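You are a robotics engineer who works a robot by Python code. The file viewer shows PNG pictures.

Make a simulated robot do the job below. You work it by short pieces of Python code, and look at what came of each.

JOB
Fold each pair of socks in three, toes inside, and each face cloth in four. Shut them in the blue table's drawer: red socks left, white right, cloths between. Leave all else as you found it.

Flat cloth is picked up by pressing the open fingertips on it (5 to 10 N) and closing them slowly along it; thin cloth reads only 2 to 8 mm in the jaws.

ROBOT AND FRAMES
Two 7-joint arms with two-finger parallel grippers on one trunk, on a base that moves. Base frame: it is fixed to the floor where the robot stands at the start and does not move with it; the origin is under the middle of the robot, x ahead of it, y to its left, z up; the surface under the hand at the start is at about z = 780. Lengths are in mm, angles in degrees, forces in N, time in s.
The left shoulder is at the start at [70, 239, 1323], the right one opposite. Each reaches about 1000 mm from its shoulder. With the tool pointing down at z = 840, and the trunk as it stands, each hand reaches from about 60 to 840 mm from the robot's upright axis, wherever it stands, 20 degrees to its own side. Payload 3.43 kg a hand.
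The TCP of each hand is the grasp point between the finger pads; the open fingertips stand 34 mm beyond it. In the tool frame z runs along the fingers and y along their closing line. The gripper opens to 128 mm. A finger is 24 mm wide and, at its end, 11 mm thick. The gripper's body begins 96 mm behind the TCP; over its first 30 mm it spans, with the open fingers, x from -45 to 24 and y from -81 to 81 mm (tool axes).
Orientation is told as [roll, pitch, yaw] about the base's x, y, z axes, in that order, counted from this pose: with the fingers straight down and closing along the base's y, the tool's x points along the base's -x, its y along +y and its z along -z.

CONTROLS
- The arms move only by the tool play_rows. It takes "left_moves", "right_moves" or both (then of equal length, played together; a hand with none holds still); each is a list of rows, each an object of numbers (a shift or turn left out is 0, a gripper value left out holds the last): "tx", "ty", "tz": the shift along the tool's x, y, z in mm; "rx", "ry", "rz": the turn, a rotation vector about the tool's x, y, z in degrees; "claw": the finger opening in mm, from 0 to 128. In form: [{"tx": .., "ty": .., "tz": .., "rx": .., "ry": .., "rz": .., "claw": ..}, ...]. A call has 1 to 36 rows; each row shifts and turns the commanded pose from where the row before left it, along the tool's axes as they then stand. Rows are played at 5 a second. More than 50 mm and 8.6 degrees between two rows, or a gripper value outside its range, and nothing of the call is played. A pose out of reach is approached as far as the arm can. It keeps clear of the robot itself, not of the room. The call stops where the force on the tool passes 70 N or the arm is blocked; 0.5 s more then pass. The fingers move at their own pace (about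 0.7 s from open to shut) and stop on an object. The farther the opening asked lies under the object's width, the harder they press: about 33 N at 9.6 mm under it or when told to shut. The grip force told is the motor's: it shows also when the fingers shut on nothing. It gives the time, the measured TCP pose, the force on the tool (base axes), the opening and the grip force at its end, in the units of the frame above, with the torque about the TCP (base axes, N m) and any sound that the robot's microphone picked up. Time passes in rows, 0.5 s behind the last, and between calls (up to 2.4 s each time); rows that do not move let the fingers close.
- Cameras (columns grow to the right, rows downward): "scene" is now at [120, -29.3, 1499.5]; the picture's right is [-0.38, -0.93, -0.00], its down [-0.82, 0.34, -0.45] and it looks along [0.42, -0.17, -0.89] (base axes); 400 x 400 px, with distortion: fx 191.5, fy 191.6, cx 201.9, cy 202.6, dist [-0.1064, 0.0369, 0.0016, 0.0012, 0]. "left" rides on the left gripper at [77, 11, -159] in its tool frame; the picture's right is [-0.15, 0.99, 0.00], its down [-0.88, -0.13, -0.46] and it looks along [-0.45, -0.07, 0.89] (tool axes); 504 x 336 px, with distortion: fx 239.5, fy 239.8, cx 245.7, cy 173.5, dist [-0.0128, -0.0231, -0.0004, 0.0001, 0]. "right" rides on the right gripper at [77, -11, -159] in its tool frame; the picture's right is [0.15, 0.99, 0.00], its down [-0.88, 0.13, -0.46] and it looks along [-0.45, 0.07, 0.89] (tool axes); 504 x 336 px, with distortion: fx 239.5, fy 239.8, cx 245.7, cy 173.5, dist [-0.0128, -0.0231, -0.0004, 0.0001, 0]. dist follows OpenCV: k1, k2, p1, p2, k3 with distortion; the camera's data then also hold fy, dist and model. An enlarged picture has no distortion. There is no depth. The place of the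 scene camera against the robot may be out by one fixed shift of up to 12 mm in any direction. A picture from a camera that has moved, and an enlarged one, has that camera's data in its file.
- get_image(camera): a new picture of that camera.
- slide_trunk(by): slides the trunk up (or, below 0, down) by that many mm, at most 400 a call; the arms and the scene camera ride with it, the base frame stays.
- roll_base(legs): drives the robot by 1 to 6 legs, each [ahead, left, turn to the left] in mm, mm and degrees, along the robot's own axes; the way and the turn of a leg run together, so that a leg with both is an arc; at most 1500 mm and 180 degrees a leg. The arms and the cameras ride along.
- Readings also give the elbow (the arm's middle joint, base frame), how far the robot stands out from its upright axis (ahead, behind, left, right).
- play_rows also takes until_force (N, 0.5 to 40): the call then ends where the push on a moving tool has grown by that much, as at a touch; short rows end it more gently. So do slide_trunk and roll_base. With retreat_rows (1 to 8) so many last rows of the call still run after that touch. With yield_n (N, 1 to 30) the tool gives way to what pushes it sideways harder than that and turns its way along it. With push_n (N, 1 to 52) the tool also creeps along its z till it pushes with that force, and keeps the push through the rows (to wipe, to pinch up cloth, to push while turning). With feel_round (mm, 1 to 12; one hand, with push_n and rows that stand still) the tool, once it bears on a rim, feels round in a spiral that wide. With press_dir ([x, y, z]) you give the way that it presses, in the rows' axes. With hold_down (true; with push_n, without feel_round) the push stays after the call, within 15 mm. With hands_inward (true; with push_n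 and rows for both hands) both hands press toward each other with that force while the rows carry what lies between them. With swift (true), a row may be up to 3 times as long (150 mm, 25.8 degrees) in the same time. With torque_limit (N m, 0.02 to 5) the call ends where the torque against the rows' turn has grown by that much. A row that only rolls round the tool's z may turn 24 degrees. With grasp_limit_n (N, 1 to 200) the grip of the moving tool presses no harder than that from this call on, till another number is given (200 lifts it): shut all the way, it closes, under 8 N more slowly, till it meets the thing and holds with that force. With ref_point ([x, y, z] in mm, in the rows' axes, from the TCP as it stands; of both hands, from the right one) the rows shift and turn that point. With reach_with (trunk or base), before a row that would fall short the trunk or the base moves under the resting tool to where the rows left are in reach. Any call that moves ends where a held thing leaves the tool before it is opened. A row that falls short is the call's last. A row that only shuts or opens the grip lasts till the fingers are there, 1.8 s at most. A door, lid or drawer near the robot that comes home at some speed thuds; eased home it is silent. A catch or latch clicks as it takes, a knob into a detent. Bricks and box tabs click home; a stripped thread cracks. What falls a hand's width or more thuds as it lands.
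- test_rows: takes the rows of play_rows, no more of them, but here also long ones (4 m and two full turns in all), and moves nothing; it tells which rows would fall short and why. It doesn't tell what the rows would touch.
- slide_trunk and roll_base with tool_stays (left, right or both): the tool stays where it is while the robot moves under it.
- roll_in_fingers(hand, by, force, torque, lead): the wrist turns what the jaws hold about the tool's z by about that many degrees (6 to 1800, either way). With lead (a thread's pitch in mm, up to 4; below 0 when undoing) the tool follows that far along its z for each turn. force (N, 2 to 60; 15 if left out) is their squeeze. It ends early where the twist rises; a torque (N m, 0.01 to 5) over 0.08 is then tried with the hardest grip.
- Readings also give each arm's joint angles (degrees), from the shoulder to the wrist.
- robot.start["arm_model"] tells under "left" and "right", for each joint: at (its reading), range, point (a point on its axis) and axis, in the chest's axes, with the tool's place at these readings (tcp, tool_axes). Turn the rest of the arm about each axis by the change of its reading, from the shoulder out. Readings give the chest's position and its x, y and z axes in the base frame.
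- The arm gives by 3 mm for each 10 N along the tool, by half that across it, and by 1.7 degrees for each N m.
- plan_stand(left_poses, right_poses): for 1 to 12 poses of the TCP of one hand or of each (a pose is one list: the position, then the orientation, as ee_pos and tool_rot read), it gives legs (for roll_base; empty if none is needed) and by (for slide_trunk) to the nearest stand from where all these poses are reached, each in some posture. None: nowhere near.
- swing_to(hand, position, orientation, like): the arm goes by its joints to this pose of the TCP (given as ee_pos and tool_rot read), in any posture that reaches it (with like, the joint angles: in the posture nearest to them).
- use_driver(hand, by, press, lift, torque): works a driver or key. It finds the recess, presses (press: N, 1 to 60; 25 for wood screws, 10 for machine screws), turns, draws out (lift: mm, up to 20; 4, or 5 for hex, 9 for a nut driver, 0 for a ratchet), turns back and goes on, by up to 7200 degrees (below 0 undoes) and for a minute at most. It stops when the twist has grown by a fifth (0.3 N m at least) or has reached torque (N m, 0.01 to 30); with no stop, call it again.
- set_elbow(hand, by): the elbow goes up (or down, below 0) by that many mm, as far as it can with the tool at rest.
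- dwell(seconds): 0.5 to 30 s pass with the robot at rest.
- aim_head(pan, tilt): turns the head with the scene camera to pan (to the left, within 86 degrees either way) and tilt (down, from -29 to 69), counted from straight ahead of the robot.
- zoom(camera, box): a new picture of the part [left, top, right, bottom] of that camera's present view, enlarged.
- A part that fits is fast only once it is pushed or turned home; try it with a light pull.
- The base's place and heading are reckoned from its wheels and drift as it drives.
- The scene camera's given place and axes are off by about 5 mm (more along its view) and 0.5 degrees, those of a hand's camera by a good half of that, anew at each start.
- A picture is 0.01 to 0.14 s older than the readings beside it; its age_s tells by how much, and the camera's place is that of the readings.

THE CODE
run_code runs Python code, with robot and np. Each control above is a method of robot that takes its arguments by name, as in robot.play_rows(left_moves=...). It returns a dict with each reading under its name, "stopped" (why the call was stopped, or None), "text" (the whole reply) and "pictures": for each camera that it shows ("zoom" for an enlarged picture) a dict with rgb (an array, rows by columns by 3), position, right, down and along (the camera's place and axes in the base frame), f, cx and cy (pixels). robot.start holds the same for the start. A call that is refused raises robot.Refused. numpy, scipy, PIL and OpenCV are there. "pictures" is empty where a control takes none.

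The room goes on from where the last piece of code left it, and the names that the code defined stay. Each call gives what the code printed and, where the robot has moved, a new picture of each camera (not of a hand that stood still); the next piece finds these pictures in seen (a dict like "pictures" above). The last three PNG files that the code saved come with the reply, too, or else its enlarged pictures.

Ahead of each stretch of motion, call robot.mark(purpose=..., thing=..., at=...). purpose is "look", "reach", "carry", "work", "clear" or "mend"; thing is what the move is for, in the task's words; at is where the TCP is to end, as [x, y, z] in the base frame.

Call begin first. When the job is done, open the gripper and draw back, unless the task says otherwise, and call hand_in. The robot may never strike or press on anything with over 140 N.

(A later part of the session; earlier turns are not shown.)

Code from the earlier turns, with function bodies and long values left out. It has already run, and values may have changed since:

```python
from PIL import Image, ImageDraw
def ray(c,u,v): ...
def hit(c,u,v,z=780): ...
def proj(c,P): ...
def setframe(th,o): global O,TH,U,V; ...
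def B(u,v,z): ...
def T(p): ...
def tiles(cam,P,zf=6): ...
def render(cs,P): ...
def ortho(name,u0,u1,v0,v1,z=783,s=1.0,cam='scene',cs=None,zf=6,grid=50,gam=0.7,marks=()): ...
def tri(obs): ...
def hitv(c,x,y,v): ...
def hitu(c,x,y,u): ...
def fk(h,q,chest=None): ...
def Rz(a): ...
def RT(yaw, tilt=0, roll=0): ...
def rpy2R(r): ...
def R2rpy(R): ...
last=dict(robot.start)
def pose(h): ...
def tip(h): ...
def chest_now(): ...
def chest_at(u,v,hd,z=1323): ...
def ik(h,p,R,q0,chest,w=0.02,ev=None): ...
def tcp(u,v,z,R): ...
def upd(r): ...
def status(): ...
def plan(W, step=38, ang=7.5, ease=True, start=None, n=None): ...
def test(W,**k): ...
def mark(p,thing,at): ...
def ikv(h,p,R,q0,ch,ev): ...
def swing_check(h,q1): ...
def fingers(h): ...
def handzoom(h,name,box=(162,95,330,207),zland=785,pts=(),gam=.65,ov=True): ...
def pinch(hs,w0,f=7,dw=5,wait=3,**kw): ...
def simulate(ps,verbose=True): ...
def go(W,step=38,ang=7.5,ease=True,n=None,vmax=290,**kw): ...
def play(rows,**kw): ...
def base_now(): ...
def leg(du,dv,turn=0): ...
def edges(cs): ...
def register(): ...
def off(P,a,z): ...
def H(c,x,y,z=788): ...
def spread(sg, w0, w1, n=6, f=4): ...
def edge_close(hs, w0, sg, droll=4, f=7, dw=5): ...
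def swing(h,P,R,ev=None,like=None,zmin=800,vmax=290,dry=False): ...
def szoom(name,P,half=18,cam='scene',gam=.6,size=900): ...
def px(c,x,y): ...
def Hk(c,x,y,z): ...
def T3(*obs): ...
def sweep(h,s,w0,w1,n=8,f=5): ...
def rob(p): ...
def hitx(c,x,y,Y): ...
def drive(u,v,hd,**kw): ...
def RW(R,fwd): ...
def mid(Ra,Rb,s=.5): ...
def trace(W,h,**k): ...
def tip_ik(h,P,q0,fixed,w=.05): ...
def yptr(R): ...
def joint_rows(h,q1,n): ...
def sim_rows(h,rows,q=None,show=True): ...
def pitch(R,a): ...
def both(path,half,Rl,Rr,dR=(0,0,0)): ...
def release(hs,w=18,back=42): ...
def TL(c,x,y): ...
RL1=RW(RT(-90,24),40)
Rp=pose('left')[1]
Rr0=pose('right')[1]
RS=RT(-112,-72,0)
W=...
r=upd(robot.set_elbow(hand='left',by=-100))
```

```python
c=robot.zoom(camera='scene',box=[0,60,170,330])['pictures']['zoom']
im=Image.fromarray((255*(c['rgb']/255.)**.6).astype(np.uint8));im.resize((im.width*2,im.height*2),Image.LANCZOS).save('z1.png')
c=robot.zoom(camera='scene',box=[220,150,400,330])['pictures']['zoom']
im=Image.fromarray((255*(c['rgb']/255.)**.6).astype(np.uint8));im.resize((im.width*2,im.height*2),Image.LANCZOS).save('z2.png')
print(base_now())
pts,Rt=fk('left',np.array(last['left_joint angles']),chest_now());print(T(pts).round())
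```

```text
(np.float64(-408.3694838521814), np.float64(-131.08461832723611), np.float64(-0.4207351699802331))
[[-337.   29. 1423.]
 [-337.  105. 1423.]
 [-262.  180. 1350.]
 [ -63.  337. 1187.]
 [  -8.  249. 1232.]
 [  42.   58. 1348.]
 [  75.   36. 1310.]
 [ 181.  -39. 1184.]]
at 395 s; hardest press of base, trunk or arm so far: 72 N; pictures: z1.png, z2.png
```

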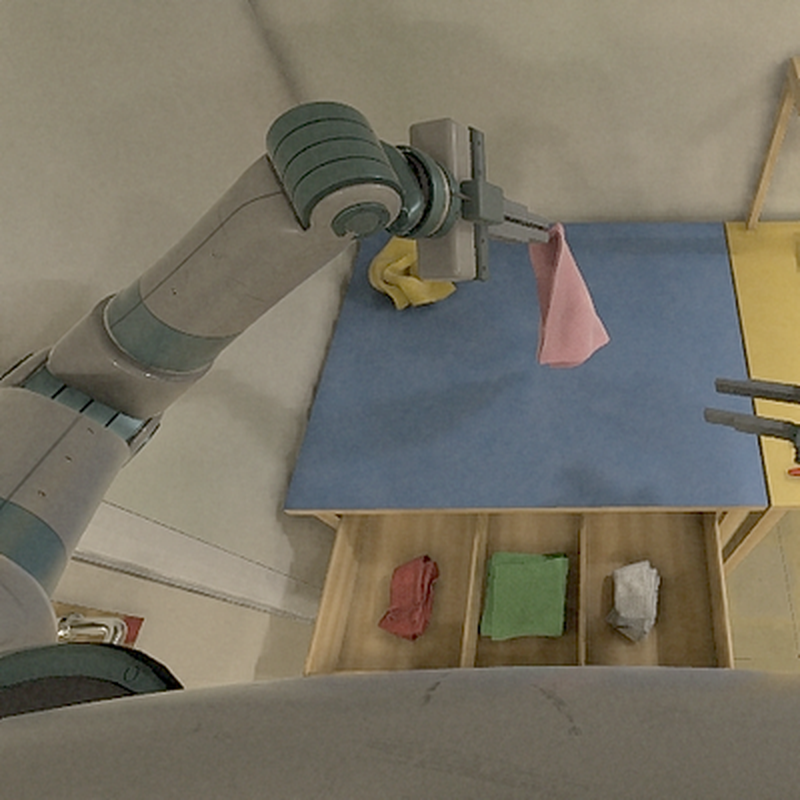

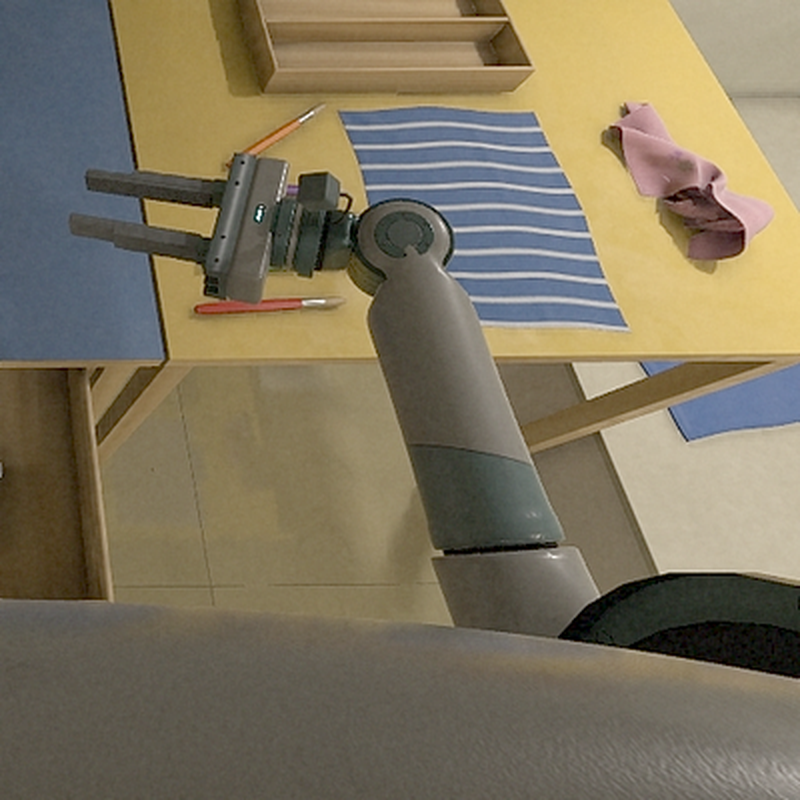

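```python
cz=dict(c,k=2)
for xy in [(500,368),(535,480),(560,560)]: print('floor',Hk(cz,*xy,0))
for xy in [(575,365),(650,560)]: print('top',[Hk(cz,*xy,z).tolist() for z in (300,450,600)])
print(robot.start['text'])
```

```text
floor [  245.  -1347.1     0. ]
floor [   14.3 -1336.3    -0. ]
floor [ -132.9 -1329.4     0. ]
top [[150.3, -1250.3, 300.0], [100.1, -1121.4, 450.0], [49.9, -992.6, 600.0]]
top [[-162.0, -1243.1, 300.0], [-176.1, -1115.1, 450.0], [-190.3, -987.1, 600.0]]
clock: 0.0
left_ee_pos: [601.6, 24.3, 865.3]
left_tool_rot: [0.0, 0.1, -0.1]
left_force: [0.0, 0.0, 0.0]
left_ft_torque: [0.0, 0.0, 0.0]
left_gripper_width: 128.0
left_finger_force: 0.0
left_joint angles: [34.3, -2.9, -31.0, 85.1, 16.4, -115.4, 35.0]
left_elbow: [333.0, 201.0, 986.0]
right_ee_pos: [379.2, -359.2, 916.4]
right_tool_rot: [0.1, 0.0, 0.1]
right_force: [0.0, 0.0, 0.0]
right_ft_torque: [0.0, 0.0, 0.0]
right_gripper_width: 128.0
right_finger_force: 0.0
right_joint angles: [21.7, 65.9, -41.9, 134.0, -118.5, 93.1, -123.8]
right_elbow: [165.0, -622.0, 1152.0]
trunk travel left (down, up): [-804.0, 136.0]
robot x, y, heading: [0.4, -1.0, 0.1]
stands out: [660.0, 300.0, 300.0, 710.0]
chest position: [4.2, -2.4, 1323.1]
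chest axes: [[1.0, 0.0, -0.0031], [0.0, 1.0, 0.0018], [0.0031, -0.0018, 1.0]]
head pan, tilt: [-22.2, 62.8]
at 395 s; hardest press of base, trunk or arm so far: 72 N; pictures: none, as the robot has not moved
```

```python
mark('mend','left elbow off the wall',tip('left')+[0,-110,0])
r=upd(robot.roll_base(legs=[[0,-110,0]]));print(r['text']);print(base_now())
register();status();print(base_now())
cs,_=ortho('o1',-260,660,-450,400,s=1.0)
```

```text
clock: 397.3
left_ee_pos: [572.2, -351.9, 1180.2]
left_tool_rot: [42.4, -18.5, -126.7]
left_force: [0.1, 0.5, -0.6]
left_ft_torque: [-0.1, -0.04, 0.03]
left_gripper_width: 4.0
left_finger_force: 27.0
left_joint angles: [46.0, 35.4, -47.3, 130.0, 41.1, -83.6, -29.8]
left_elbow: [474.0, 85.0, 1185.0]
right_ee_pos: [395.7, -577.6, 945.4]
right_tool_rot: [0.5, 71.9, -132.1]
right_force: [-1.1, -3.8, -1.1]
right_ft_torque: [0.35, -0.23, 0.38]
right_gripper_width: 42.8
right_finger_force: 0.1
right_joint angles: [-3.0, 22.5, -1.3, 98.6, 90.6, -66.5, 103.0]
right_elbow: [-80.0, -636.0, 1024.0]
the left forearm leant on something, up to 30 N
trunk travel left (down, up): [-902.0, 38.0]
robot x, y, heading: [-15.3, -231.2, -20.5]
stands out: [630.0, 300.0, 550.0, 470.0]
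chest position: [-11.2, -231.3, 1421.1]
chest axes: [[0.9358, -0.3524, -0.0029], [0.3524, 0.9358, -0.0006], [0.0029, -0.0004, 1.0]]
head pan, tilt: [-0.1, 62.0]
hardest press of base, trunk or arm so far: 72 N
stops so far: 2
(np.float64(-406.72222214523276), np.float64(-238.52509733244543), np.float64(0.17926483001976834))
reg du,dv,dth 0.7 2.0 -0.02 50 41 [ 0.04 -0.09]
left tip [ 204.7 -159.9 1156.4] w 4.0 gf 27.0 F [0.1, 0.5, -0.6] q [46, 35, -47, 130, 41, -84, -30] elb [ -61.  228. 1185.]
right tip [ 111.6 -389.5  934.8] w 42.8 gf 0.1 F [-1.1, -3.8, -1.1] q [-3, 22, -1, 99, 91, -66, 103] elb [-325. -642. 1024.]
clock 397.3 stopped None
(np.float64(-407.38392745647286), np.float64(-240.67772806692687), np.float64(0.1980618522053561))
at 399 s; hardest press of base, trunk or arm so far: 72 N; pictures: scene, right, left, o1.png
```

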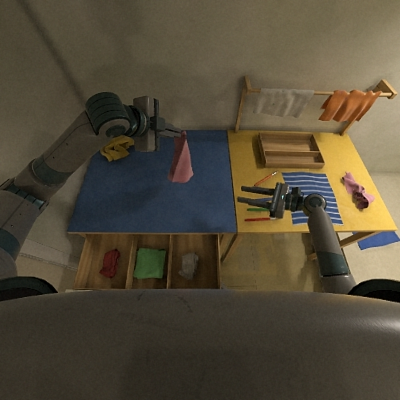

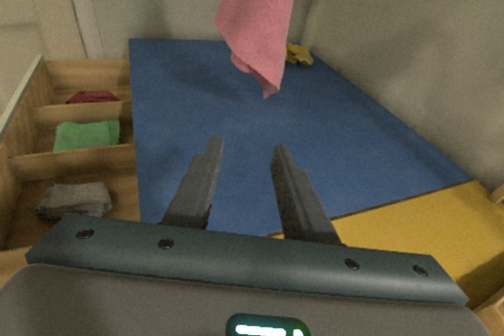

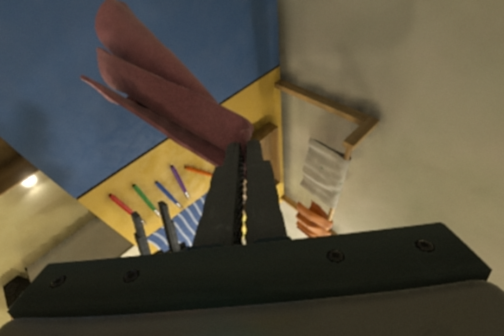

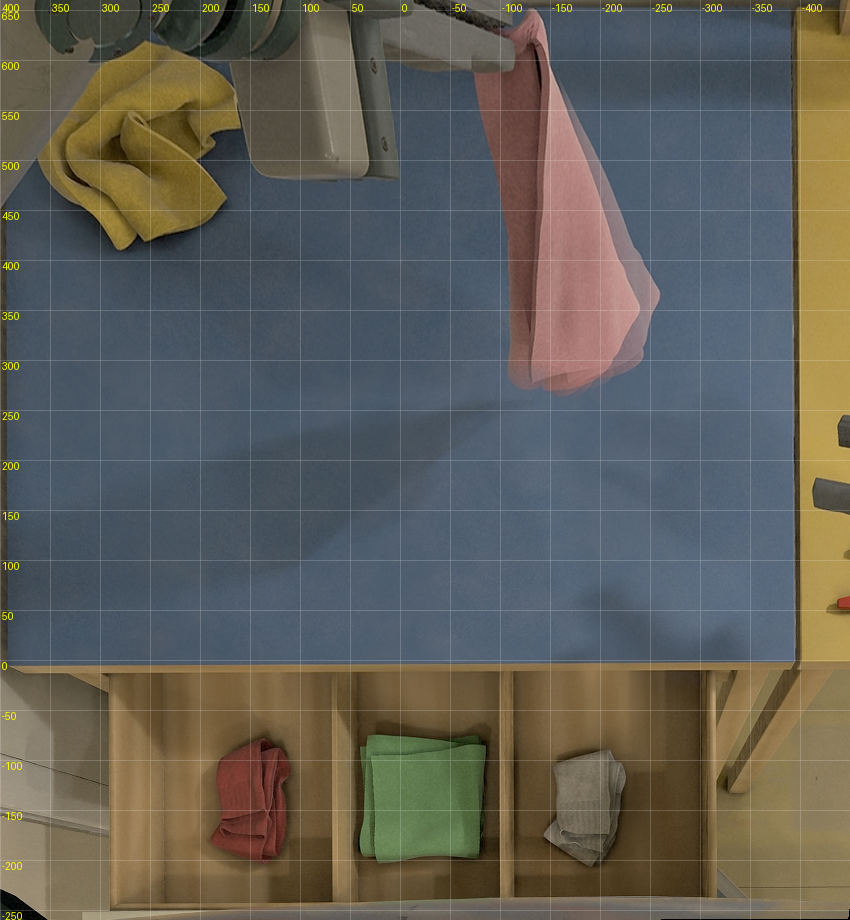

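```python
c1=szoom('z1',(200,-165,1020),half=36)
cr=szoom('z2',(200,-165,930),half=70,cam='right')
cl=szoom('z3',(200,-165,1020),half=90,cam='left')
```

```text
at 403 s; hardest press of base, trunk or arm so far: 72 N; pictures: z1.png, z2.png, z3.png
```

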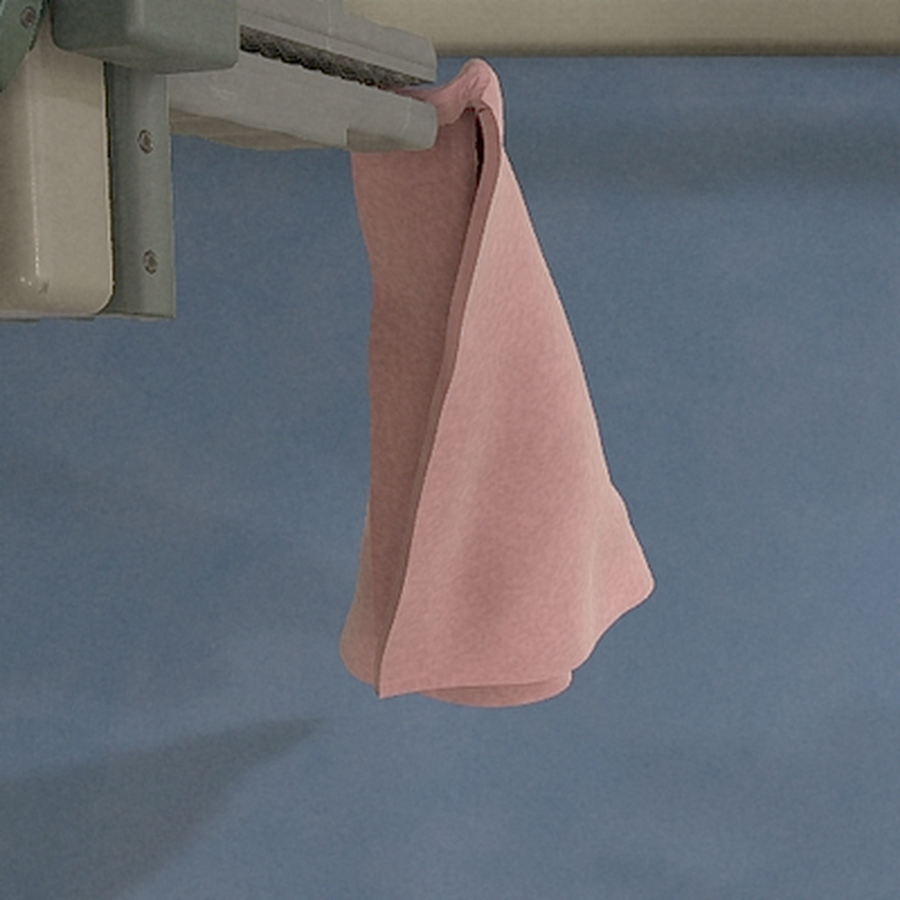

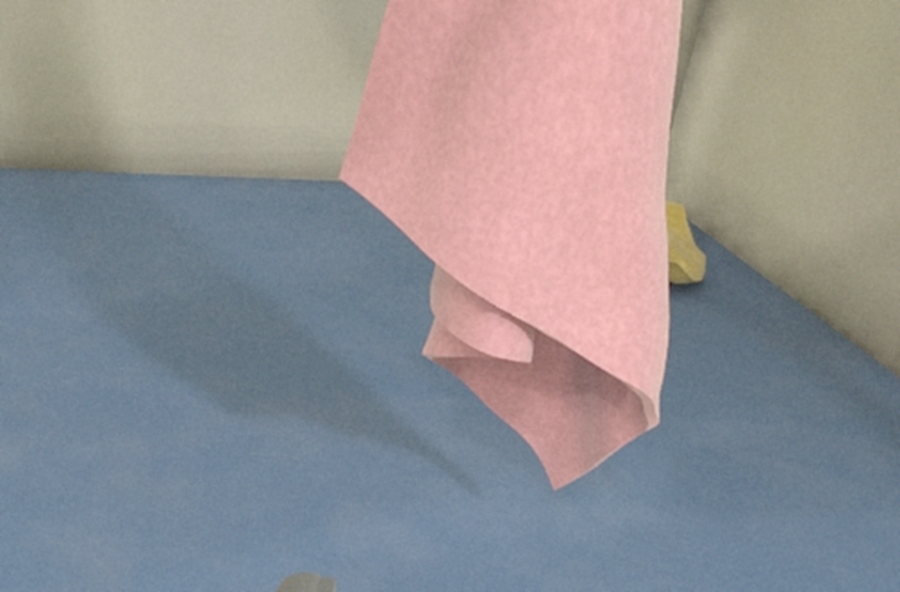

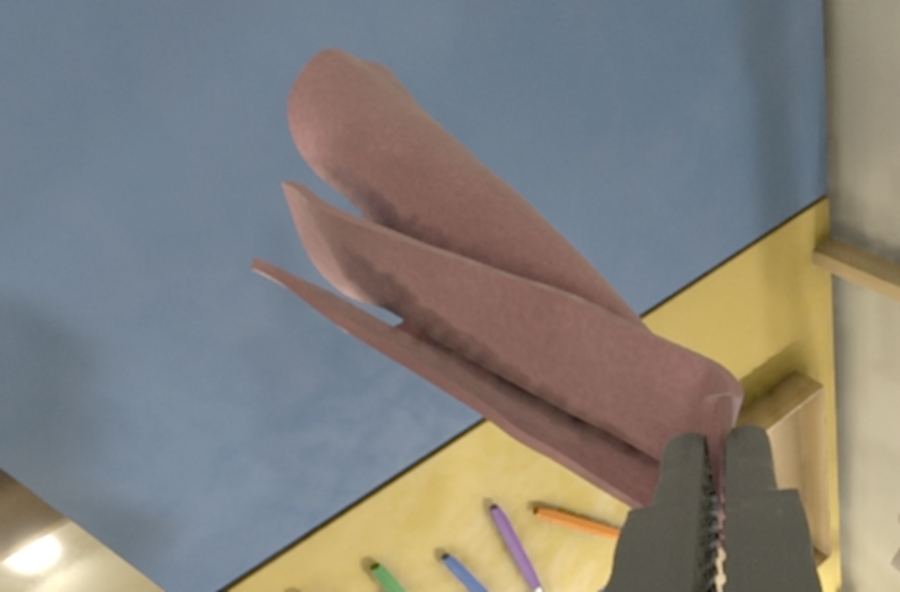

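```python
Pa,e=T3((c1,380,696),(cr,341,180),(cl,252,263));print(Pa,e)
print('bottom',T3((cr,556,489),(c1,500,640))) 
# lower edge: intersect right-camera rays with scene-camera edge curve
def curve_tri(ca,pa,cb,poly):
    poly=np.array(poly,float);best=None
    for i in range(len(poly)-1):
        for s in np.linspace(0,1,15):
            q=poly[i]*(1-s)+poly[i+1]*s;p,e=T3((ca,*pa),(cb,*q))
            if best is None or e.sum()<best[1]: best=(p,e.sum(),q.round())
    return best
for pa in [(385,216),(436,264),(530,328),(640,388)]:
    print(pa,curve_tri(cr,pa,c1,[(380,696),(440,686),(520,682),(570,670),(595,640),(652,590)]))
for pa in [(362,95),(385,5)]:
    print(pa,curve_tri(cr,pa,c1,[(380,696),(398,600),(420,500),(450,360),(480,210)]))
print(T3((cr,655,422),(c1,653,585)))
print(tip('left'),T(cl['position']),T(cr['position']))
```

```text
[ 156.5 -140.7  949. ] [5.9 5.7 6.6]
bottom (array([ 277.6, -160.6,  815. ]), array([0.8, 0.8]))
(385, 216) (array([ 165.1, -185.2,  948.9]), np.float64(0.0), array([531., 679.]))
(436, 264) (array([ 180.4, -200.6,  938.9]), np.float64(0.0), array([579., 659.]))
(530, 328) (array([ 213.2, -218. ,  923.6]), np.float64(0.0), array([632., 608.]))
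(640, 388) (array([ 251.5, -227. ,  899.3]), np.float64(20.4), array([652., 590.]))
(362, 95) (array([ 167.5, -141.5,  974.7]), np.float64(0.8), array([393., 627.]))
(385, 5) (array([ 170.1, -148.3, 1002.6]), np.float64(0.8), array([404., 571.]))
(array([ 264. , -227. ,  884.7]), array([9.6, 9.6]))
[ 204.6988166  -159.91749987 1156.38998129] [ 120.6400822   -10.49426812 1274.6       ] [  41.26107024 -534.04211929 1068.7       ]
at 403 s; hardest press of base, trunk or arm so far: 72 N; pictures: none, as the robot has not moved
```

```python
def pinkmask(rgb):
    r,g,b=[rgb[...,i].astype(float) for i in range(3)];return (r>1.25*g)&(r>1.15*b)&(r>40)&(b>.75*g)
for i in range(8):
    cr=szoom('z2',(200,-165,930),half=70,cam='right');m=pinkmask(cr['rgb']);import scipy.ndimage as ndi
    m=ndi.binary_opening(m,iterations=1);ys,xs=np.nonzero(m);j=xs.argmin();print(xs[j]*cr['k'],ys[j]*cr['k'],xs.max()*cr['k'])
c1=szoom('z1',(200,-165,1020),half=36)
cl=szoom('z3',(200,-165,1020),half=90,cam='left')
```

```text
323.2142857142857 150.0 666.0714285714286
328.5714285714286 155.35714285714286 671.4285714285714
328.5714285714286 155.35714285714286 669.6428571428572
326.7857142857143 153.57142857142858 667.8571428571429
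328.5714285714286 157.14285714285714 673.2142857142858
326.7857142857143 155.35714285714286 667.8571428571429
326.7857142857143 155.35714285714286 667.8571428571429
330.3571428571429 157.14285714285714 673.2142857142858
at 410 s; hardest press of base, trunk or arm so far: 72 N; pictures: z2.png, z1.png, z3.png
```

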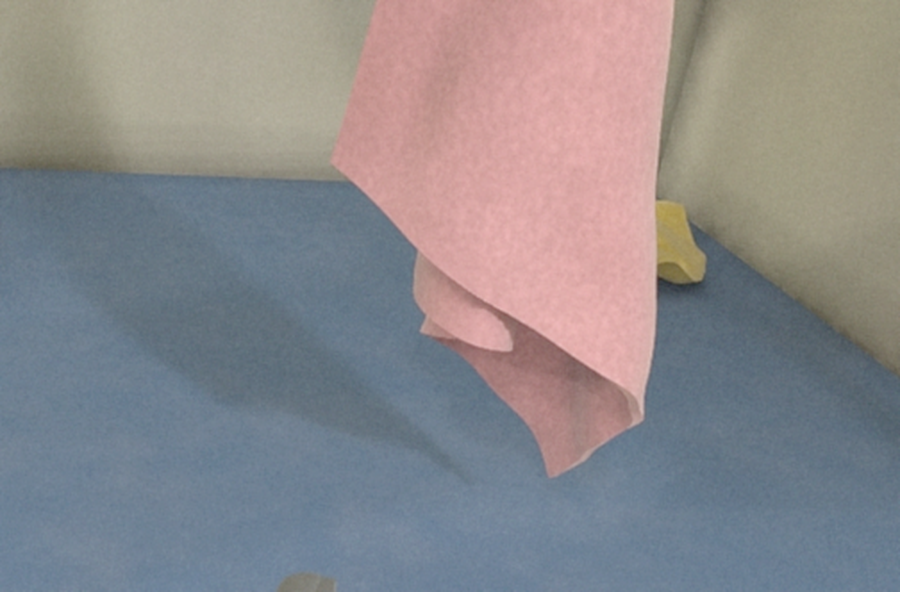

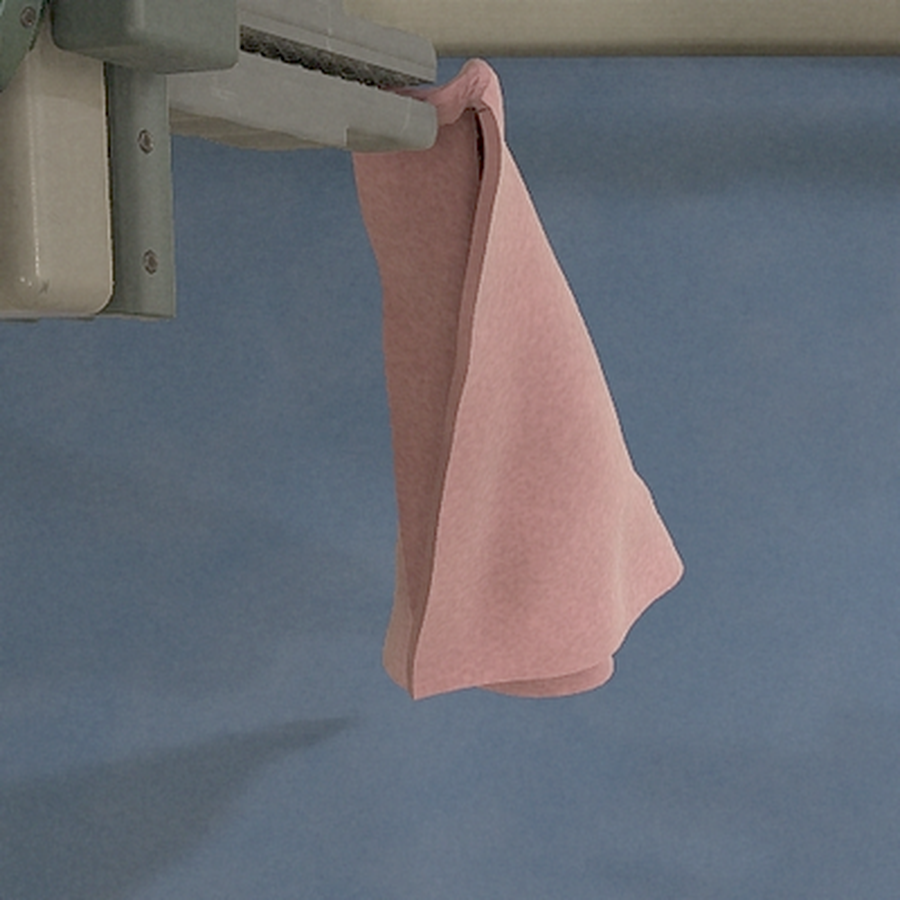

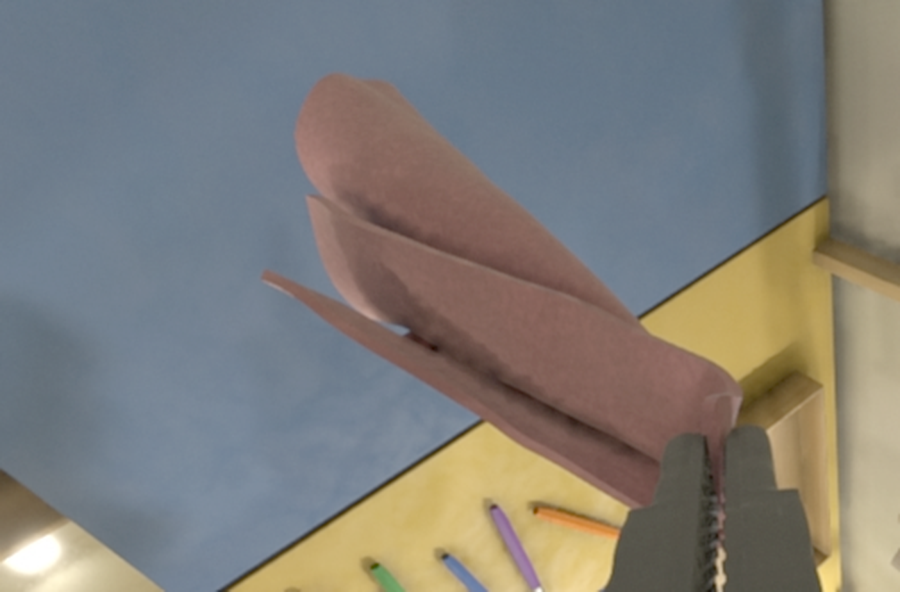

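```python
Pa,e=T3((c1,414,698),(cr,331,161),(cl,263,273));print(Pa,e)
print('P2?',T3((cr,420,332),(cl,307,196)))
for pa in [(375,205),(418,250),(510,318)]:
    print(pa,curve_tri(cr,pa,c1,[(414,698),(480,686),(560,675),(612,655),(640,615),(683,572)]))
for pa in [(353,80),(373,5)]:
    print(pa,curve_tri(cr,pa,c1,[(414,698),(428,600),(440,500),(465,360),(490,210)]))
tl=tip('left');Rl=pose('left')[1]
D=65;tl2=np.array([235,-170,1156]);Rl2=Rz(D)@Rl
Pp=tl2+Rz(D)@(Pa-tl);print('pred',Pp)
RQ=RT(-180,-88,0);print(T(B(0,0,0)+RQ[:,2]*100),T(B(0,0,0)+RQ[:,0]*100))
W={'left':[((tl+tl2)/2,mid(Rl,Rl2,.5)),(tl2,Rl2)],'right':[((95,-290,950),mid(pose('right')[1],RQ,.55),44),(Pp+[-75,0,10],RQ,44)]}
trace(W,'left');trace(W,'right');test(W)
```

```text
[ 153.7 -147.5  954.3] [0.5 1.7 1.9]
P2? (array([ 194.8, -153.6,  892.3]), array([2.3, 2.3]))
(375, 205) (array([ 163.5, -177.9,  949.8]), np.float64(0.2), array([509., 682.]))
(418, 250) (array([ 173.3, -199.6,  943. ]), np.float64(0.0), array([575., 669.]))
(510, 318) (array([ 203.7, -219.1,  927.7]), np.float64(0.4), array([634., 624.]))
(353, 80) (array([ 160. , -152.6,  981.4]), np.float64(0.2), array([423., 635.]))
(373, 5) (array([ 163.3, -156.8, 1003.8]), np.float64(0.4), array([430., 586.]))
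pred [ 202.19289195 -210.9727624   953.91001871]
[99.9390827   0.         -3.48994967] [ 3.48994967 -0.         99.9390827 ]
1 [ 46  33 -48 130  38 -86 -26] 0.0 [ -56.  218. 1179.]
2 [ 46  31 -49 130  32 -92 -21] 0.0 [ -48.  199. 1172.]
3 [ 46  28 -50 130  27 -97 -16] 0.0 [ -41.  179. 1166.]
4 [  47   25  -51  130   23 -102  -12] 0.0 [ -33.  158. 1161.]
5 [  47   22  -53  129   18 -107   -8] 0.0 [ -25.  136. 1158.]
6 [  48   18  -54  127   14 -112   -4] 0.0 [ -18.  113. 1156.]
7 [  55   19  -63  124   17 -115   11] 0.0 [  11.  114. 1197.]
8 [  67   19  -77  121   26 -115   30] 0.0 [  47.  115. 1267.]
9 [  75   17  -86  117   34 -115   43] 0.0 [  68.   98. 1317.]
10 [  80   15  -91  113   39 -115   52] 0.0 [  78.   81. 1345.]
11 [  81   14  -92  111   42 -115   55] 0.0 [  81.   72. 1356.]
1 [ -6  20  -1 101  88 -62 104] 0.0 [-345. -624. 1019.]
2 [-10  15   0 107  82 -56 107] 0.0 [-380. -592. 1010.]
3 [-14  10   0 110  76 -50 108] 0.0 [-411. -552. 1006.]
4 [-18   4   0 113  70 -44 108] 0.0 [-438. -505. 1005.]
5 [-21  -3  -1 114  66 -38 106] 0.0 [-460. -455. 1011.]
6 [-24  -9  -2 114  63 -31 103] 0.0 [-477. -407. 1022.]
7 [-25 -14  -5 112  63 -22  98] 0.0 [-486. -370. 1033.]
8 [-26 -16 -11 109  65 -10  94] 0.0 [-487. -354. 1038.]
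9 [-24 -15 -18 105  63   5  96] 0.0 [-475. -355. 1034.]
10 [-22 -17 -22 100  60  15  98] 0.0 [-460. -344. 1032.]
11 [-21 -18 -23  98  59  20  99] 0.0 [-452. -336. 1033.]
rows 11
 sim left err 0.0 elbow v max 218 min z 1156 end [  81.   72. 1356.] q [81, 14, -92, 111, 42, -115, 55]
 sim right err 0.0 elbow v max -336 min z 1005 end [-452. -336. 1033.] q [-21, -18, -23, 98, 59, 20, 99]
every row is in reach
at 410 s; hardest press of base, trunk or arm so far: 72 N; pictures: scene
```

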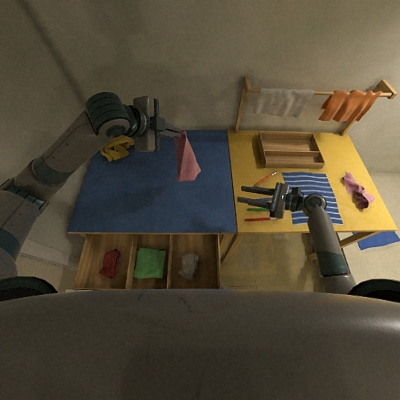

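```python
D=60;tl2=np.array([285,-190,1156]);Rl2=Rz(D)@Rl
Pp=tl2+Rz(D)@(Pa-tl);print('pred',Pp)
RQ=RT(-176,-88,0)
W={'left':[((tl+tl2)/2,mid(Rl,Rl2,.5)),(tl2,Rl2)],'right':[((125,-310,950),mid(pose('right')[1],RQ,.55),40),(Pp+[-75,-6,12],RQ,38)]}
trace(W,'left');trace(W,'right');test(W)
```

```text
pred [ 248.74672136 -227.9575208   953.91001871]
1 [ 46  33 -48 129  38 -86 -27] 0.0 [ -55.  217. 1180.]
2 [ 47  30 -49 129  33 -91 -22] 0.0 [ -46.  198. 1174.]
3 [ 47  28 -50 128  28 -95 -18] 0.0 [ -37.  178. 1169.]
4 [ 48  25 -51 127  24 -99 -14] 0.0 [ -29.  157. 1166.]
5 [  48   22  -52  125   20 -103  -10] 0.0 [ -20.  136. 1164.]
6 [  49   18  -53  122   16 -107   -7] 0.0 [ -12.  113. 1163.]
7 [  50   15  -54  119   12 -111   -3] 0.0 [  -4.   88. 1164.]
8 [  51   12  -55  115    8 -114    1] 0.0 [   3.   63. 1167.]
9 [  61   13  -67  110   16 -115   18] 0.0 [  38.   70. 1224.]
10 [  67   12  -74  106   22 -115   28] 0.0 [  57.   63. 1262.]
11 [  69   12  -76  103   25 -115   32] 0.0 [  63.   57. 1277.]
1 [ -5  20  -1 100  89 -63 104] 0.0 [-339. -626. 1020.]
2 [ -8  16   0 104  84 -57 106] 0.0 [-365. -599. 1011.]
3 [-12  12   1 107  79 -51 107] 0.0 [-389. -565. 1005.]
4 [-14   6   1 110  74 -46 108] 0.0 [-410. -526. 1001.]
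5 [-16   1   0 111  69 -40 108] 0.0 [-427. -482. 1002.]
6 [-18  -6   0 111  65 -35 106] 0.0 [-441. -436. 1007.]
7 [-20 -11  -1 110  62 -28 103] 0.0 [-447. -392. 1015.]
8 [-20 -16  -4 108  62 -20  99] 0.0 [-448. -358. 1024.]
9 [-19 -18  -9 104  63  -8  96] 0.0 [-441. -343. 1027.]
10 [-17 -18 -14 100  63   3  97] 0.0 [-428. -340. 1025.]
11 [-16 -18 -16  98  62   9  98] 0.0 [-419. -337. 1024.]
rows 11
 sim left err 0.0 elbow v max 217 min z 1163 end [  63.   57. 1277.] q [69, 12, -76, 103, 25, -115, 32]
 sim right err 0.0 elbow v max -337 min z 1001 end [-419. -337. 1024.] q [-16, -18, -16, 98, 62, 9, 98]
right hand would fall short: row 9, 10, 11 (row 9: the arm would meet the robot's body; short by 21.0 mm and 6.0 degrees; another posture of the arm reaches the last pose; with reach_with the robot looks for a place from which the rows are in reach)
at 410 s; hardest press of base, trunk or arm so far: 72 N; pictures: scene
```

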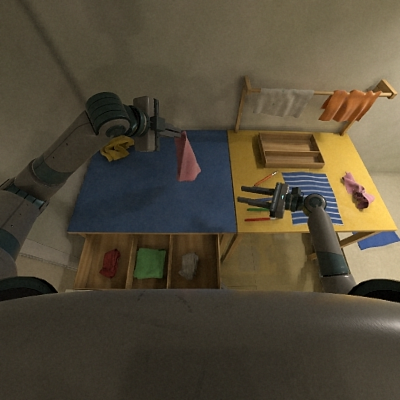

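```python
for D,tl2,yw in [(62,(295,-250,1156),-172),(62,(290,-280,1156),-174)]:
    tl2=np.array(tl2);Rl2=Rz(D)@Rl
    Pp=tl2+Rz(D)@(Pa-tl);print('pred',Pp)
    RQ=RT(yw,-88,0)
    W={'left':[((tl+tl2)/2,mid(Rl,Rl2,.5)),(tl2,Rl2)],'right':[((135,-345,950),mid(pose('right')[1],RQ,.55),40),(Pp+[-75,-10,12],RQ,38)]}
    test(W)
```

```text
pred [ 260.09350425 -289.19961929  953.91001871]
rows 10
 sim left err 0.0 elbow v max 212 min z 1164 end [  68.   -9. 1281.] q [70, 3, -77, 93, 24, -115, 33]
 sim right err 0.0 elbow v max -358 min z 1001 end [-417. -359. 1017.] q [-16, -16, -6, 103, 70, -6, 93]
right hand would fall short: row 10 (row 10: the arm would meet the robot's body; short by 9.0 mm and 3.0 degrees; another posture of the arm reaches the last pose; with reach_with the robot looks for a place from which the rows are in reach)
pred [ 255.09350425 -319.19961929  953.91001871]
rows 11
 sim left err 0.0 elbow v max 212 min z 1163 end [  68.  -38. 1287.] q [71, -1, -78, 90, 24, -115, 34]
 sim right err 0.0 elbow v max -364 min z 1001 end [-424. -366. 1016.] q [-17, -15, -4, 104, 70, -6, 94]
right hand would fall short: row 11 (row 11: the arm would meet the robot's body; short by 5.0 mm and 3.0 degrees; another posture of the arm reaches the last pose; with reach_with the robot looks for a place from which the rows are in reach)
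at 410 s; hardest press of base, trunk or arm so far: 72 N; pictures: scene
```

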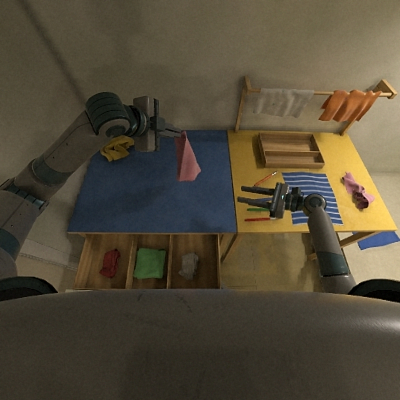

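```python
D,tl2,yw=68,np.array((300,-245,1156)),-163
Rl2=Rz(D)@Rl
Pp=tl2+Rz(D)@(Pa-tl);print('pred',Pp)
RQ=RT(yw,-88,0)
W={'left':[((tl+tl2)/2,mid(Rl,Rl2,.5)),(tl2,Rl2)],'right':[((145,-350,950),mid(pose('right')[1],RQ,.55),40),(Pp+[-72,-20,12],RQ,38)]}
test(W)
```

```text
pred [ 269.38220166 -287.63360203  953.91001871]
rows 11
 sim left err 0.0 elbow v max 212 min z 1164 end [  76.  -19. 1308.] q [74, 1, -81, 89, 29, -115, 41]
 sim right err 0.0 elbow v max -377 min z 998 end [-397. -377. 1008.] q [-13, -14, 0, 103, 72, -20, 95]
every row is in reach
at 410 s; hardest press of base, trunk or arm so far: 72 N; pictures: scene
```

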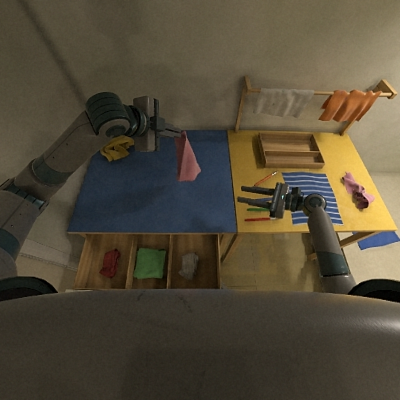

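```python
mark('reach','pink face cloth',Pp+[28,5,12])
go(W,n=13);status()
for i in range(5): robot.get_image(camera='right')
cr=handzoom('right','r',box=(140,40,380,200),zland=0)
cl=szoom('z3',Pp+[30,0,50],half=90,cam='left')
c1=szoom('z1',Pp+[30,0,50],half=36)
```

```text
['hardest press of base, trunk or arm so far: 72 N', 'stops so far: 2']
left tip [ 300.  -246.  1155.9] w 4.0 gf 26.4 F [-0.9, 1.8, -1.3] q [74, 2, -81, 90, 30, -116, 42] elb [  77.  -19. 1311.]
right tip [ 196.8 -308.2  966.1] w 39.8 gf 0.0 F [-1.9, -2.6, 0.8] q [-13, -9, -6, 104, 66, -14, 104] elb [-400. -411. 1002.]
clock 414.4 stopped None
at 416 s; hardest press of base, trunk or arm so far: 72 N; pictures: scene, right, left, r.png, z3.png, z1.png
```

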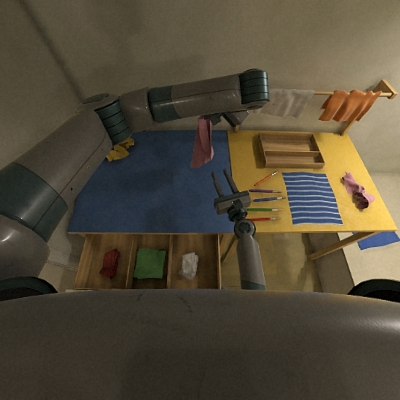

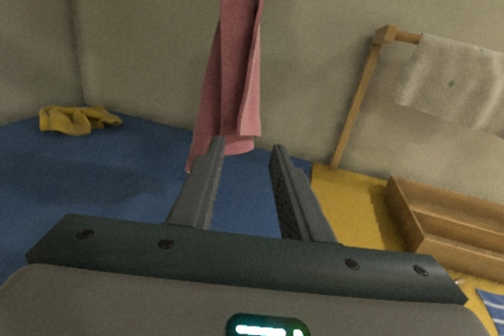

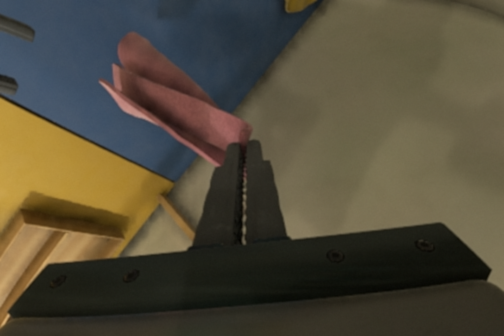

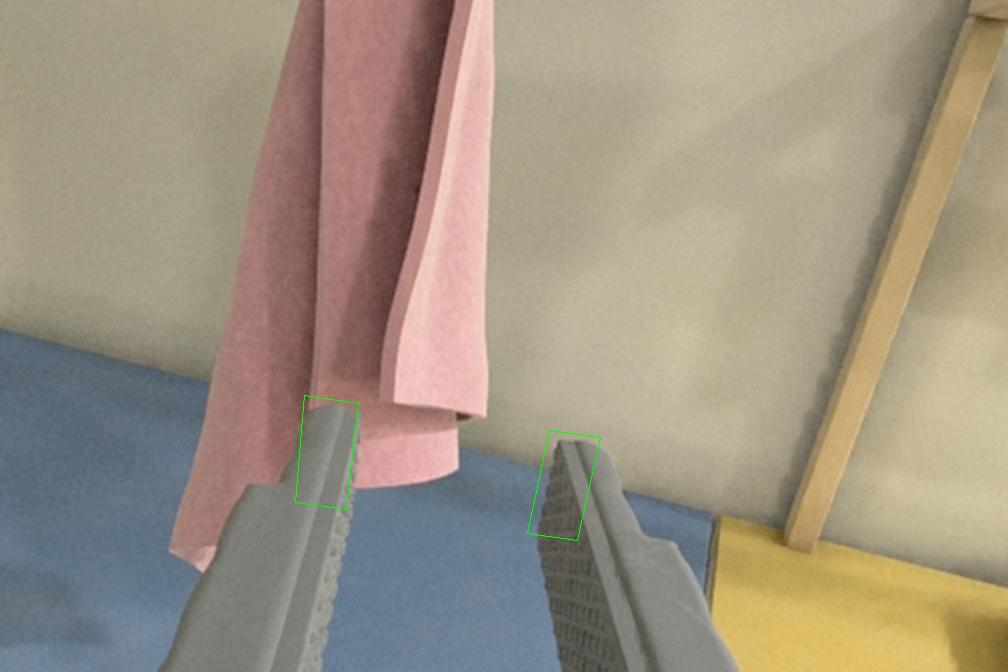

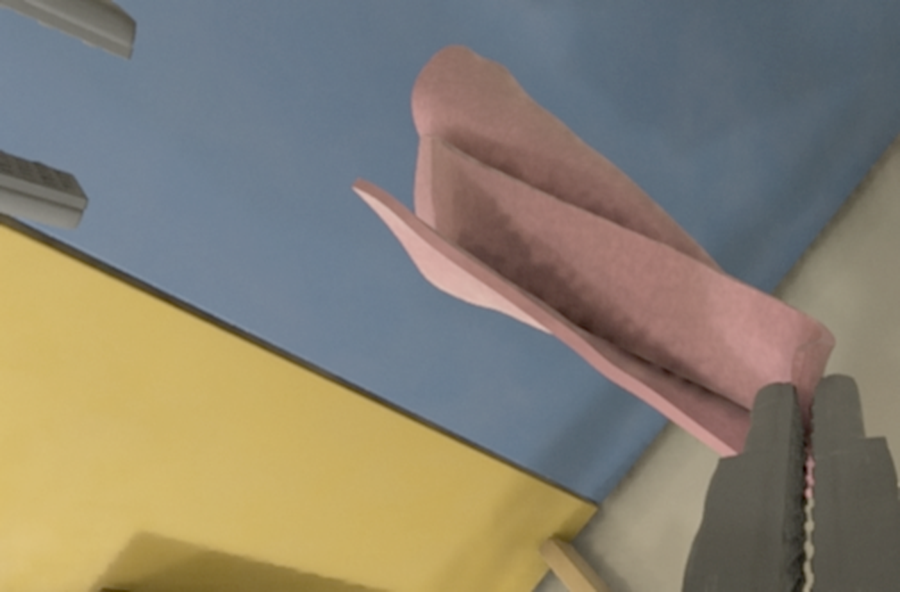

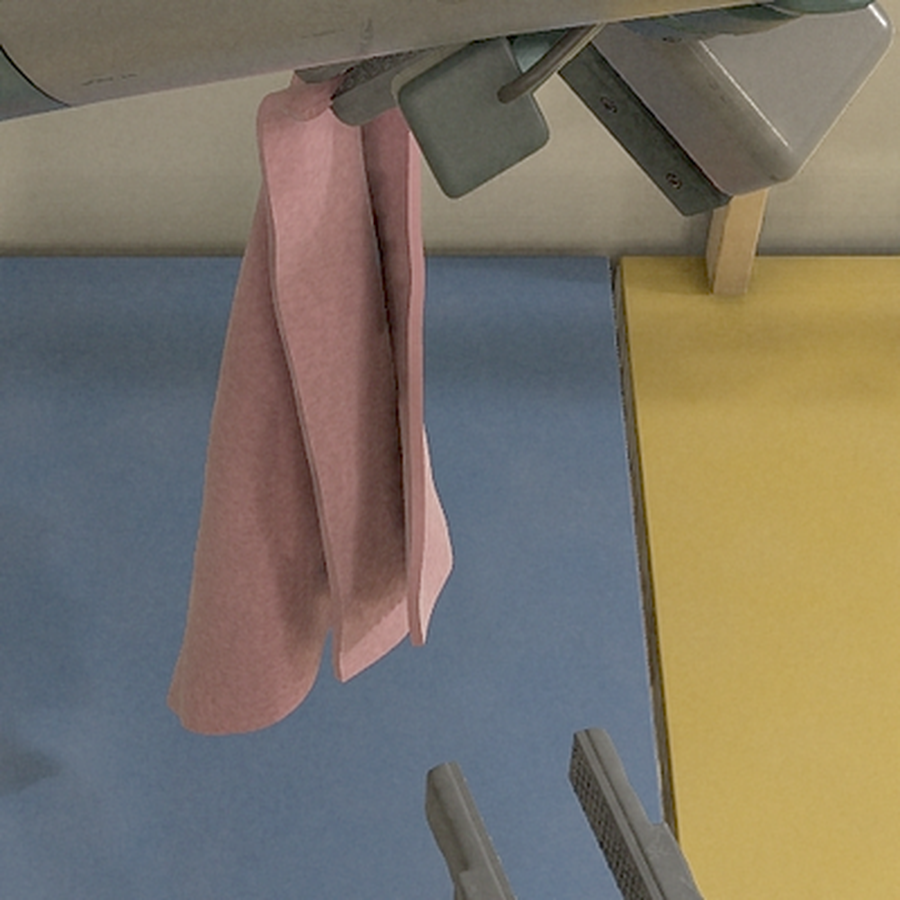

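```python
print(T3(TL(cr,387,403),(cl,354,184),(c1,419,645)))
for i in range(10):
    cr=handzoom('right','r',box=(140,40,380,200),zland=0);m=ndi.binary_opening(pinkmask(cr['rgb']),iterations=1);row=m[170];xs=np.nonzero(row)[0];print(xs.min()*2,xs.max()*2,end=' | ')
cl=szoom('z3',Pp+[30,0,50],half=90,cam='left')
c1=szoom('z1',Pp+[30,0,50],half=36)
```

```text
(array([ 257.1, -277.6,  955.4]), array([3.6, 1.6, 2.1]))
236 494 | 244 498 | 238 494 | 240 496 | 244 498 | 236 494 | 242 496 | 244 498 | 244 498 | 244 498 |
at 422 s; hardest press of base, trunk or arm so far: 72 N; pictures: r.png, z3.png, z1.png
```

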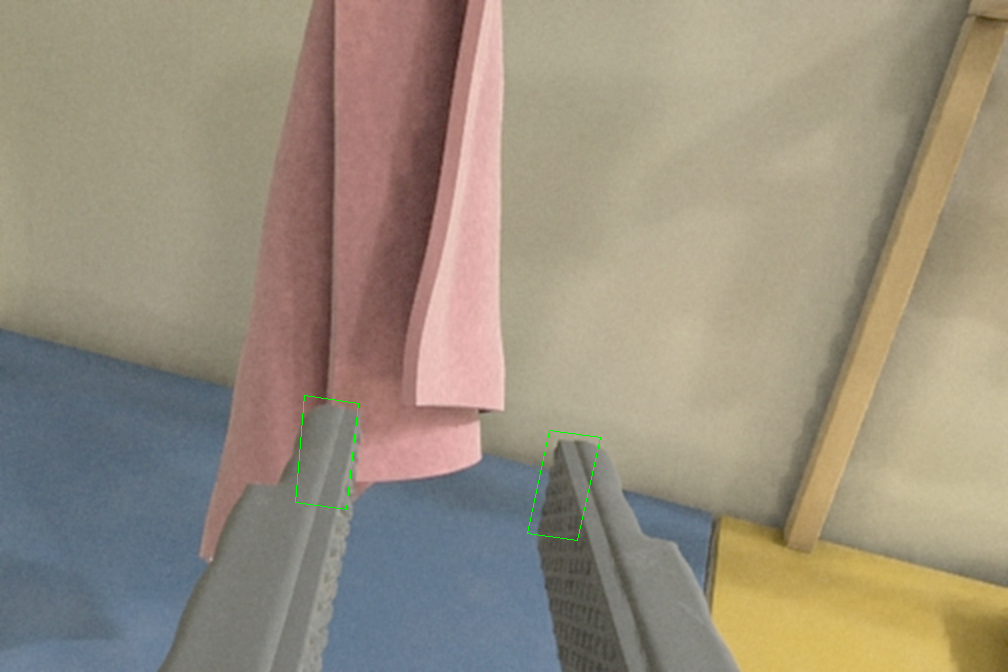

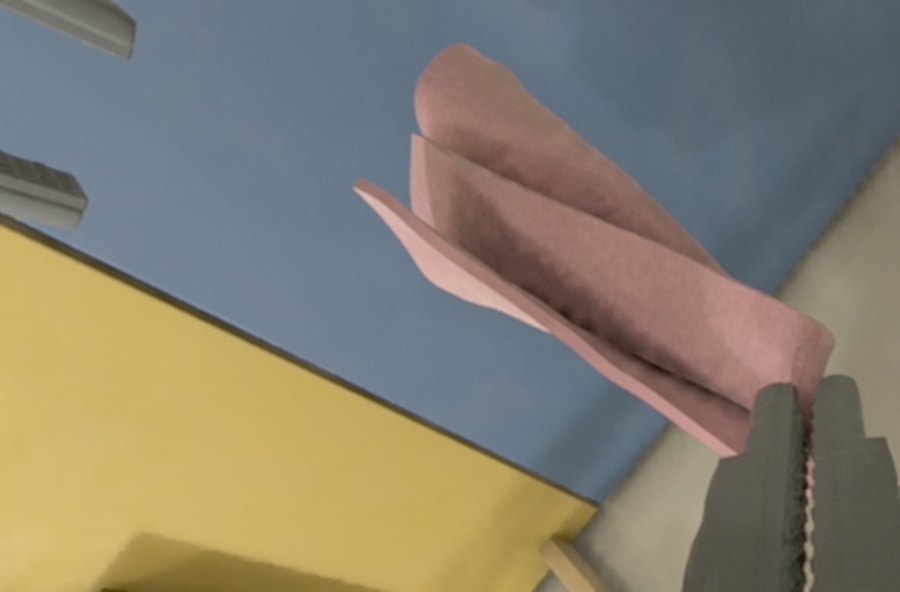

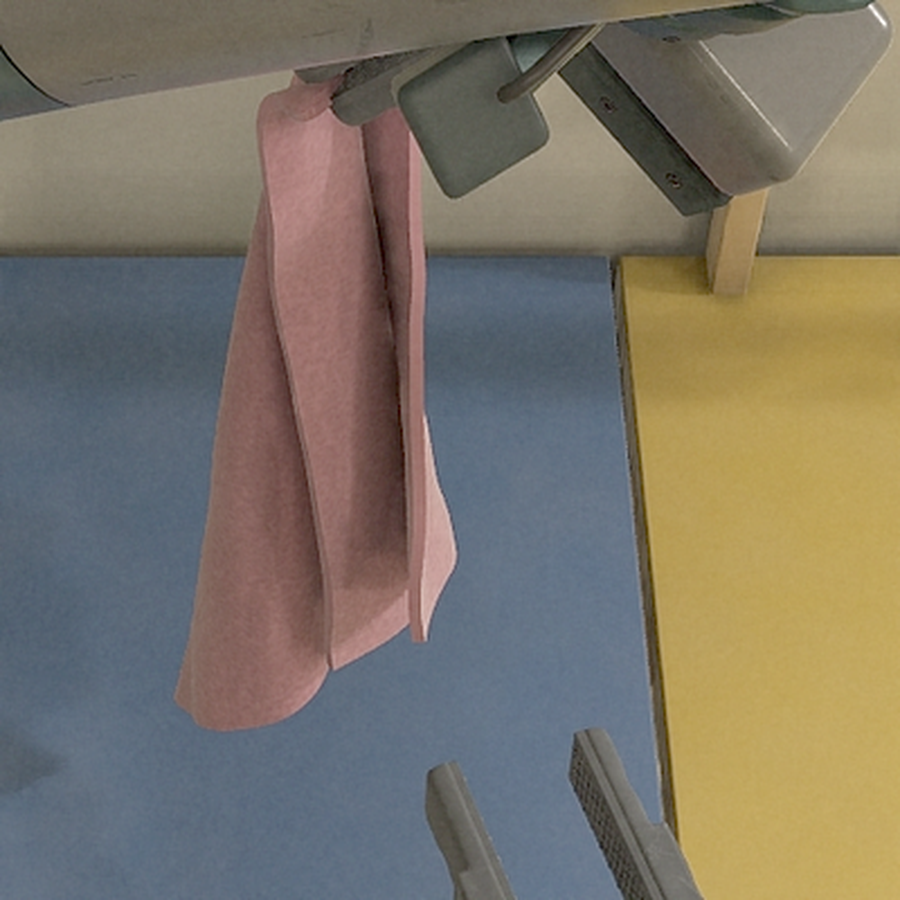

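```python
print(T3(TL(cr,409,404),(cl,355,184),(c1,420,642)))
RQ2=RT(-170,-88,0)
W={'right':[((245,-288,968),RQ2,38),((288,-284,970),RQ2,38)]}
test(W,step=25)
go(W,step=25);status()
cr=handzoom('right','r0',box=(140,40,380,200),zland=0)
cl=szoom('z3',Pp+[30,0,50],half=90,cam='left')
```

```text
(array([ 259.2, -279.4,  954.6]), array([0.6, 1.2, 1.4]))
rows 6
 sim right err 0.0 elbow v max -350 min z 1003 end [-314. -350. 1012.] q [-1, -17, -2, 91, 61, -9, 102]
right hand would fall short: row 3, 4, 5 (row 3: the arm would meet the robot's body; short by 10.0 mm and 1.0 degrees; another posture of the arm reaches the last pose; with reach_with the robot looks for a place from which the rows are in reach)
["right hand out of reach, approached as far as the arm can: row 3 (row 3: the arm would meet the robot's body; short by 10.0 mm and 1.0 degrees)", 'hardest press of base, trunk or arm so far: 72 N', 'stops so far: 2']
left tip [ 299.8 -247.1 1155.6] w 4.0 gf 26.4 F [0.0, 1.6, -1.2] q [74, 2, -81, 90, 30, -116, 42] elb [  77.  -20. 1310.]
right tip [ 235.1 -290.   966.9] w 39.8 gf 0.1 F [-2.1, -1.9, 0.7] q [-8, -9, -11, 98, 17, -4, 153] elb [-364. -405.  999.]
clock 424.3 stopped None
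at 425 s; hardest press of base, trunk or arm so far: 72 N; pictures: scene, right, r0.png, z3.png
```

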